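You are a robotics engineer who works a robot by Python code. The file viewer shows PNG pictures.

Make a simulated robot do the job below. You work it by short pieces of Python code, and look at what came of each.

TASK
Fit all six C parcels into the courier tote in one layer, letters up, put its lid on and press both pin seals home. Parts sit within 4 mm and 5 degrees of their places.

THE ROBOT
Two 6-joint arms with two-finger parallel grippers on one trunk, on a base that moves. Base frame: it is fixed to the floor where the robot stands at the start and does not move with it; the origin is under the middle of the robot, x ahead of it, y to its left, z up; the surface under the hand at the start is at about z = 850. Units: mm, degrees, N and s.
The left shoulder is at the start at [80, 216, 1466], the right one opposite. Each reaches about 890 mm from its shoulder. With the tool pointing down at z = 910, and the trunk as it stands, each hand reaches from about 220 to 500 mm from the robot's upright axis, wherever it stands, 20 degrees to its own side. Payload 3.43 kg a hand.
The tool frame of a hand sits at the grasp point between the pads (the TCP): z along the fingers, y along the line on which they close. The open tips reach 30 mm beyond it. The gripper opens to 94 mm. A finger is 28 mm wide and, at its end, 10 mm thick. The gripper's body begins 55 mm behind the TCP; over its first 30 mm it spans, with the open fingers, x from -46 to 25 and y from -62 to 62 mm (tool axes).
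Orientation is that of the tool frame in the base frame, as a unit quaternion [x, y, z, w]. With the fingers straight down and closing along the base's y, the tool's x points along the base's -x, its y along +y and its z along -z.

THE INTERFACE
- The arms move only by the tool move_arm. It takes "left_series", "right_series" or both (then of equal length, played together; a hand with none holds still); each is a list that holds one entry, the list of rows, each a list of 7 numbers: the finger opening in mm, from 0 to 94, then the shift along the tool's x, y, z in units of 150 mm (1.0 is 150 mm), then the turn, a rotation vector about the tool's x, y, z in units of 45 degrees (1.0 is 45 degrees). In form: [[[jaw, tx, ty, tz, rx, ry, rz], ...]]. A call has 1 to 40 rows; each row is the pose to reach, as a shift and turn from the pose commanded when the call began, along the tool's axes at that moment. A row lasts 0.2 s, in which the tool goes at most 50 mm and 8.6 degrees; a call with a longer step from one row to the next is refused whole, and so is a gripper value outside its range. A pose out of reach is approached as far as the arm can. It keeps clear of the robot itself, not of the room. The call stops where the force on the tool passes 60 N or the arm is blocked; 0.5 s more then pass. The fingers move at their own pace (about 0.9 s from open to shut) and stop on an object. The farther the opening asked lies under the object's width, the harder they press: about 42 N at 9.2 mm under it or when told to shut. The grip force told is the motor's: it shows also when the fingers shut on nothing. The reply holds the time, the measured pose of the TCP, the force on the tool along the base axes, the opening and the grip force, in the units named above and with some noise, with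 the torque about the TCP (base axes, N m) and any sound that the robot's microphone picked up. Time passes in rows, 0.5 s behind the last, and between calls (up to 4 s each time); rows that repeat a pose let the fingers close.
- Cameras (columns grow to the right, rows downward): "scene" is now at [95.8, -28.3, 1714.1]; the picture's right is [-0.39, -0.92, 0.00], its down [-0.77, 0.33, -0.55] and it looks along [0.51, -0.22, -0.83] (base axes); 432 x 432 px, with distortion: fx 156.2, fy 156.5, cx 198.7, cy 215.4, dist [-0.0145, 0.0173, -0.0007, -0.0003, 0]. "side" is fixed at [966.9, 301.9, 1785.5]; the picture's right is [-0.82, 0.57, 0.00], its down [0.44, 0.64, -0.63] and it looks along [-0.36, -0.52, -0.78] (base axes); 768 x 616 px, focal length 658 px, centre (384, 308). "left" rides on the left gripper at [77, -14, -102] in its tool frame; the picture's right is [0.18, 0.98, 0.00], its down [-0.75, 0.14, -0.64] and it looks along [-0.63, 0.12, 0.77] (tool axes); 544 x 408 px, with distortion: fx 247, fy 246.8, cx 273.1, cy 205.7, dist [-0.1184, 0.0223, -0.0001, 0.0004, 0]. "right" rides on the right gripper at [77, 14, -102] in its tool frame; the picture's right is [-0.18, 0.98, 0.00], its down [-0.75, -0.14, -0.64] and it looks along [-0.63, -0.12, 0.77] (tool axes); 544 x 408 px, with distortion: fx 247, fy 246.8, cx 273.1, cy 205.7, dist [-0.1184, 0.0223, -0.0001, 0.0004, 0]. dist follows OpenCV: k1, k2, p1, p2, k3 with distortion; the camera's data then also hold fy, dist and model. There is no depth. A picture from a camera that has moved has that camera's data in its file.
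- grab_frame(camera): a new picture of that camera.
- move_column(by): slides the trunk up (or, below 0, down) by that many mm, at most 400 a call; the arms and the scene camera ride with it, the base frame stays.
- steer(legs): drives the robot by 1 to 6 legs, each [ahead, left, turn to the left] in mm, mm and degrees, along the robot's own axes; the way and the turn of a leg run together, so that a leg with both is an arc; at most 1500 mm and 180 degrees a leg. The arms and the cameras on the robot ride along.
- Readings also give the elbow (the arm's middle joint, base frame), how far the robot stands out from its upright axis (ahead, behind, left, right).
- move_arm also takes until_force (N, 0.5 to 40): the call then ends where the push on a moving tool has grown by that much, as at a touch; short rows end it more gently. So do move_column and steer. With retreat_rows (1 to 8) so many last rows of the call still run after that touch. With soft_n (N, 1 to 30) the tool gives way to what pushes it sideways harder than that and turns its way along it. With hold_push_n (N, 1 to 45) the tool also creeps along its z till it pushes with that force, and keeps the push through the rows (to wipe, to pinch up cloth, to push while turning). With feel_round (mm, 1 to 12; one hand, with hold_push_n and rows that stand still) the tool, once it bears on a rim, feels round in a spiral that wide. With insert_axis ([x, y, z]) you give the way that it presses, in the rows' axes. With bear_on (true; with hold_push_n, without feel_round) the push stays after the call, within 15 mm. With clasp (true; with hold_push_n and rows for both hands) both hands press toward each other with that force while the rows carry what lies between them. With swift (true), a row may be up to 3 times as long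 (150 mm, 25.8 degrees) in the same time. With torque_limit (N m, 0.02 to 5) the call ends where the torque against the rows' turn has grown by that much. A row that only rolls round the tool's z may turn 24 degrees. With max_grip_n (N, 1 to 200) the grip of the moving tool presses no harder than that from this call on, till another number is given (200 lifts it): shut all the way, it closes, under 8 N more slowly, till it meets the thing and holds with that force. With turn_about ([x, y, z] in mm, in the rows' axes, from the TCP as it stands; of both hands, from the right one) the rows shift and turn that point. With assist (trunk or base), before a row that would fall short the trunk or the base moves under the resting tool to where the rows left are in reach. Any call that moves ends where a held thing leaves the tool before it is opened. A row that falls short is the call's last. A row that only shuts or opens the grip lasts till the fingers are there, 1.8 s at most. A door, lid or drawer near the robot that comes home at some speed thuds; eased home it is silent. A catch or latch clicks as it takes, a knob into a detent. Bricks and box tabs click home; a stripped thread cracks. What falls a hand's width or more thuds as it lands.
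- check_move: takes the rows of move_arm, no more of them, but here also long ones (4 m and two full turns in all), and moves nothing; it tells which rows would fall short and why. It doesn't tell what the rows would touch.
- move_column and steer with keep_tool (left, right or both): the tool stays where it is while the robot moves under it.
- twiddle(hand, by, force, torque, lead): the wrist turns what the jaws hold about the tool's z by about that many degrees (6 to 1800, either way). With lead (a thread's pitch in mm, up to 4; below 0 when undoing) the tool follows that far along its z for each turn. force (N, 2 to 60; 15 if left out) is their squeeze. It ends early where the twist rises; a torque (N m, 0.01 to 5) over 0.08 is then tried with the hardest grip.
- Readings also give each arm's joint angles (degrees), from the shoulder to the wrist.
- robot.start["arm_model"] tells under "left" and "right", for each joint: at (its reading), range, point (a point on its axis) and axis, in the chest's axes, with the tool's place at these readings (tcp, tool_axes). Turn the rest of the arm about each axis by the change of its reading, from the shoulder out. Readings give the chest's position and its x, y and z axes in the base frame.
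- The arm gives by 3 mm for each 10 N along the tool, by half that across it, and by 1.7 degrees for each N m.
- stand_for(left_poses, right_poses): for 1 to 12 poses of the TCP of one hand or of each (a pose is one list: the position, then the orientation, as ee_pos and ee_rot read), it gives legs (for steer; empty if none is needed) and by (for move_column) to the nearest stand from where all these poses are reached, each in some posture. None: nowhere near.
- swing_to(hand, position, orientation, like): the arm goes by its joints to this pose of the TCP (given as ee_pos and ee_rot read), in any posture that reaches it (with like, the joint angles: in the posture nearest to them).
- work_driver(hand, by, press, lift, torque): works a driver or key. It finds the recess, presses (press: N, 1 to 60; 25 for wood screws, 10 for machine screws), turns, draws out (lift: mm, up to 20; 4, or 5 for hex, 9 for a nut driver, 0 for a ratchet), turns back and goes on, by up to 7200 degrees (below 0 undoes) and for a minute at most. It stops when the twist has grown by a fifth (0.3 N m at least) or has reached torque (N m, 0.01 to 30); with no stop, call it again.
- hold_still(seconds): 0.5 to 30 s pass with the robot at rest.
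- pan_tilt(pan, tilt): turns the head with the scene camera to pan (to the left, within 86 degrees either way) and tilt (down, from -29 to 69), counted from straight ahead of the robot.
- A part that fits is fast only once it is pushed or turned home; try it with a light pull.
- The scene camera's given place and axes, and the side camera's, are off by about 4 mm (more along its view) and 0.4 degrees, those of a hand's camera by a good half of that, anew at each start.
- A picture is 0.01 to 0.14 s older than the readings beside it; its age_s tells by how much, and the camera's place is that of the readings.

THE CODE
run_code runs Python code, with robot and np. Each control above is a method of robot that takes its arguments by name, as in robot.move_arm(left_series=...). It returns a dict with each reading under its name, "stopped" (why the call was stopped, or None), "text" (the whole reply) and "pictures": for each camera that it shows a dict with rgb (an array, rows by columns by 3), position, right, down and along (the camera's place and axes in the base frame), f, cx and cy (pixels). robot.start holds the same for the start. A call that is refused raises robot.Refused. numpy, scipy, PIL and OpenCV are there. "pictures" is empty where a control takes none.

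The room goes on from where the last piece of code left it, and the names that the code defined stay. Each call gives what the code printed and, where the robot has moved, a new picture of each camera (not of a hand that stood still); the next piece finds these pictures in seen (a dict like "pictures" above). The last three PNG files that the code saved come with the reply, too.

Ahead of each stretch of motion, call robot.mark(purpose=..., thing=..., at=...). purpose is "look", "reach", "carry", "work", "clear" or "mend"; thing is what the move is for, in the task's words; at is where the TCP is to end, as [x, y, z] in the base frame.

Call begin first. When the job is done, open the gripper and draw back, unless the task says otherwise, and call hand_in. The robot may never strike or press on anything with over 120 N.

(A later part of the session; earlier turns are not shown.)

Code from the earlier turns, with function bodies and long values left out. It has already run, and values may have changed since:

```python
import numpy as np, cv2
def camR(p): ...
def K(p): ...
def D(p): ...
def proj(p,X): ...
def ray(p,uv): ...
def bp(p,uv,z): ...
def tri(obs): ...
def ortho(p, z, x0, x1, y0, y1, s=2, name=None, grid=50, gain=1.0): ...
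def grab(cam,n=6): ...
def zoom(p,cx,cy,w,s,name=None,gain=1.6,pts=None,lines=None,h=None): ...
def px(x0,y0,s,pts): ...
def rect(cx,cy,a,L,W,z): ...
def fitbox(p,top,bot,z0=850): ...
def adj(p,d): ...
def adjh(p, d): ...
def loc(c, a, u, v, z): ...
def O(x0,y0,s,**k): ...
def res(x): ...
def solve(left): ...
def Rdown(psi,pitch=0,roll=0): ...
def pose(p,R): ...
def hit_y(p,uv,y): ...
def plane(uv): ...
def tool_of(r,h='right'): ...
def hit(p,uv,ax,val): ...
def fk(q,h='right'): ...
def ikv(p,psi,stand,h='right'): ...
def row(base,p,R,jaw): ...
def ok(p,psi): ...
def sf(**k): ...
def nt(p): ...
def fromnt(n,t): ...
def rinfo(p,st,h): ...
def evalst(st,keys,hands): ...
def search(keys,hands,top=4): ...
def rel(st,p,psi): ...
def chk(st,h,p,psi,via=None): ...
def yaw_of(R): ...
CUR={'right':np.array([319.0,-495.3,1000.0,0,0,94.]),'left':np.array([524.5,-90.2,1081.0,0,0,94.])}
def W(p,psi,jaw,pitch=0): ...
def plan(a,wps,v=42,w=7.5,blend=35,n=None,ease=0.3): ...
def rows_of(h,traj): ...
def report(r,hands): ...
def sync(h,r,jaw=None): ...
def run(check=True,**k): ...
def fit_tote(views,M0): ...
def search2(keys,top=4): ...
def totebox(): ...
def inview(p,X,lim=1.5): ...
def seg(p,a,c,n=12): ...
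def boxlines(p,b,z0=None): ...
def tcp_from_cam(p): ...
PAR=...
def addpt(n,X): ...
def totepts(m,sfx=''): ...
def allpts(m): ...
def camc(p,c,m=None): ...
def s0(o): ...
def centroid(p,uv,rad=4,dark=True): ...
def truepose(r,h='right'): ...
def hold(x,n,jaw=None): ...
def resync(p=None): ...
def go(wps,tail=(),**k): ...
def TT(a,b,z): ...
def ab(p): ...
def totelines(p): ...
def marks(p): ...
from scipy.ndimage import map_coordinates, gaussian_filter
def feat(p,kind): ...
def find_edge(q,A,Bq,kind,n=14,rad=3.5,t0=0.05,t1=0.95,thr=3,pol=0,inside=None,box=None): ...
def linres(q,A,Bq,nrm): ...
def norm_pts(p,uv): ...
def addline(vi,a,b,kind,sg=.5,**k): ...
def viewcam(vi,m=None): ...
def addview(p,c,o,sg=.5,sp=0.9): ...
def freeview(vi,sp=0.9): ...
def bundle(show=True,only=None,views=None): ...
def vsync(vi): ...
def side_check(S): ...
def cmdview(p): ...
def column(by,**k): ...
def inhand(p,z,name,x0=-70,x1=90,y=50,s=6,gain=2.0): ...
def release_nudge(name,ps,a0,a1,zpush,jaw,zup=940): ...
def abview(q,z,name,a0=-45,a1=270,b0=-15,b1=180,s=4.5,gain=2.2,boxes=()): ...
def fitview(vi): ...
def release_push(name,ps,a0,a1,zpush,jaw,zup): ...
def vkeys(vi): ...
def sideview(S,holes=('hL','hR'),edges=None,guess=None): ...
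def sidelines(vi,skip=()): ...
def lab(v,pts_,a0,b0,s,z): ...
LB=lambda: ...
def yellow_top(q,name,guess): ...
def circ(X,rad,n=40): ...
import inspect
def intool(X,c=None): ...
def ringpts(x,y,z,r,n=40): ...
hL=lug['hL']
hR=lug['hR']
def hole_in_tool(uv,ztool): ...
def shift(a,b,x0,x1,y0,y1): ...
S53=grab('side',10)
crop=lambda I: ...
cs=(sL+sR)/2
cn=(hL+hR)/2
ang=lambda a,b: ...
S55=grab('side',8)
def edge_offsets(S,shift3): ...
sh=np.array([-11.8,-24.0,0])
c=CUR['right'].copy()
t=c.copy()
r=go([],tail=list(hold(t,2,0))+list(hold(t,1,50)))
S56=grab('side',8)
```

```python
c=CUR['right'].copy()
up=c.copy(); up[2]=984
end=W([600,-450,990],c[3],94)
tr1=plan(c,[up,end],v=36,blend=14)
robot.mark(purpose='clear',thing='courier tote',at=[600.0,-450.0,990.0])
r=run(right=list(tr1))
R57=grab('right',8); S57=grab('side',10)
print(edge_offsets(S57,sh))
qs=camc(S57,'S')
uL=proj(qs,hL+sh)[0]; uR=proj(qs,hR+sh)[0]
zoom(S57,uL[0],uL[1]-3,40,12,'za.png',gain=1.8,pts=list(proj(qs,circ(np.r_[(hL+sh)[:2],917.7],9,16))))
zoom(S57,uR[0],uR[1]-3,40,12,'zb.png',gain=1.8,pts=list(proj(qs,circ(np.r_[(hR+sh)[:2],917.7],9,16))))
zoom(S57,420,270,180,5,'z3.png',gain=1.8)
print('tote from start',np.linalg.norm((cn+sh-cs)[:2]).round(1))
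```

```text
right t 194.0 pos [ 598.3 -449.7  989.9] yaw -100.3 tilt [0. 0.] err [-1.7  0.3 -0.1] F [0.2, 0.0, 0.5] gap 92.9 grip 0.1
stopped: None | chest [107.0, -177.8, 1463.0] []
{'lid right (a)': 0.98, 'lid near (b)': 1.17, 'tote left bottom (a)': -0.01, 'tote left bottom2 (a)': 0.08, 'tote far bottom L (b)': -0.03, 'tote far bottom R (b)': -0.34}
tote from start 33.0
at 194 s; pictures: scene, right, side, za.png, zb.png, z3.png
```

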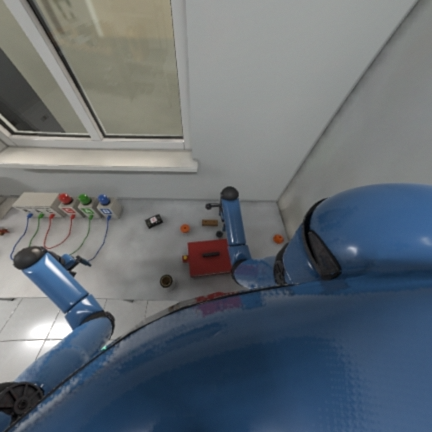

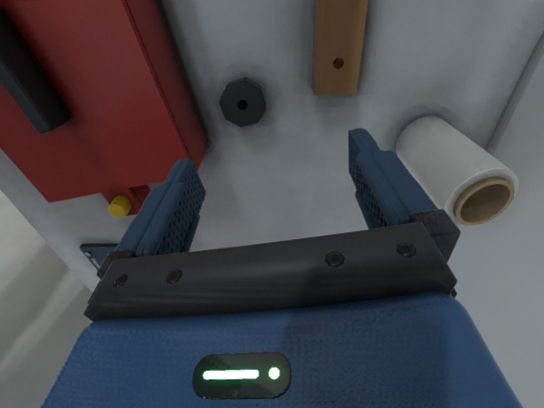

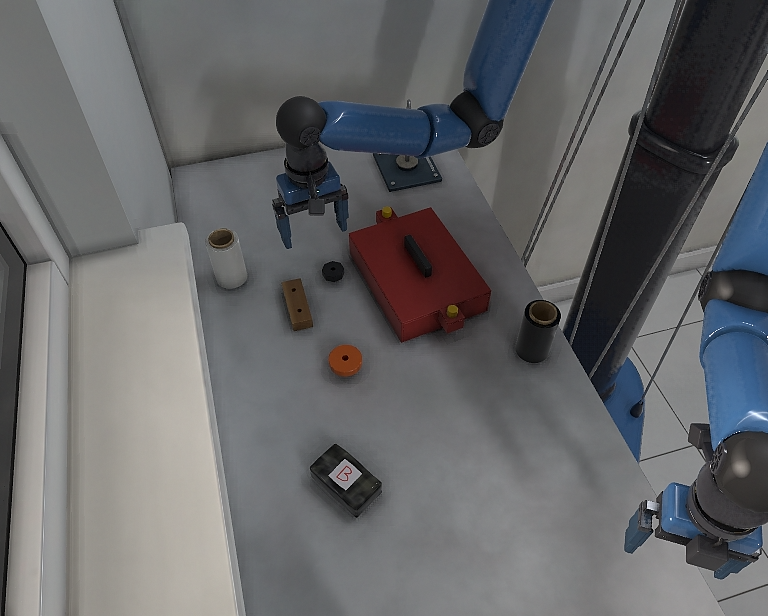

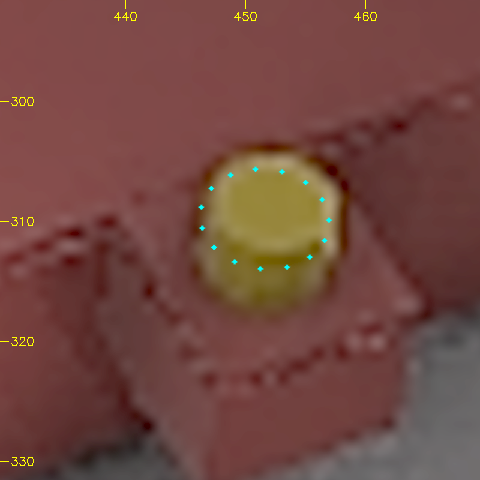

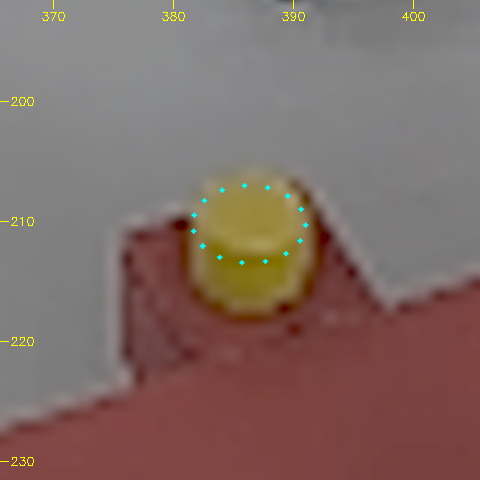

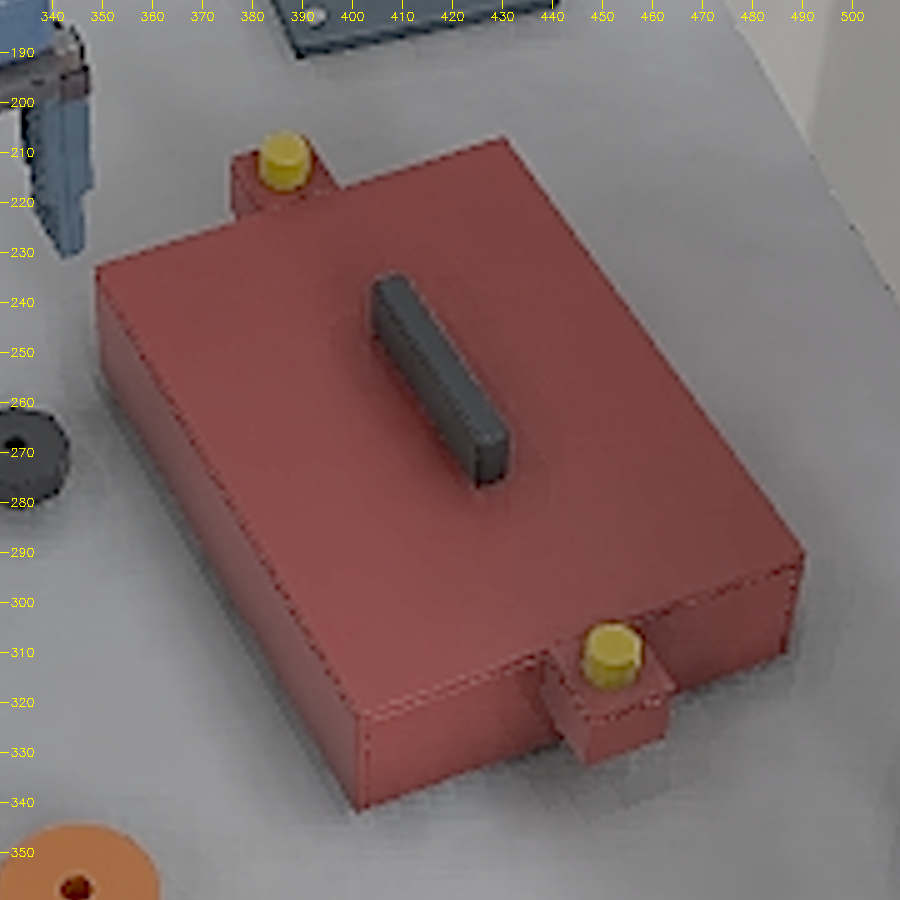

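Request:
hand_in()

```text
Handed in.
```

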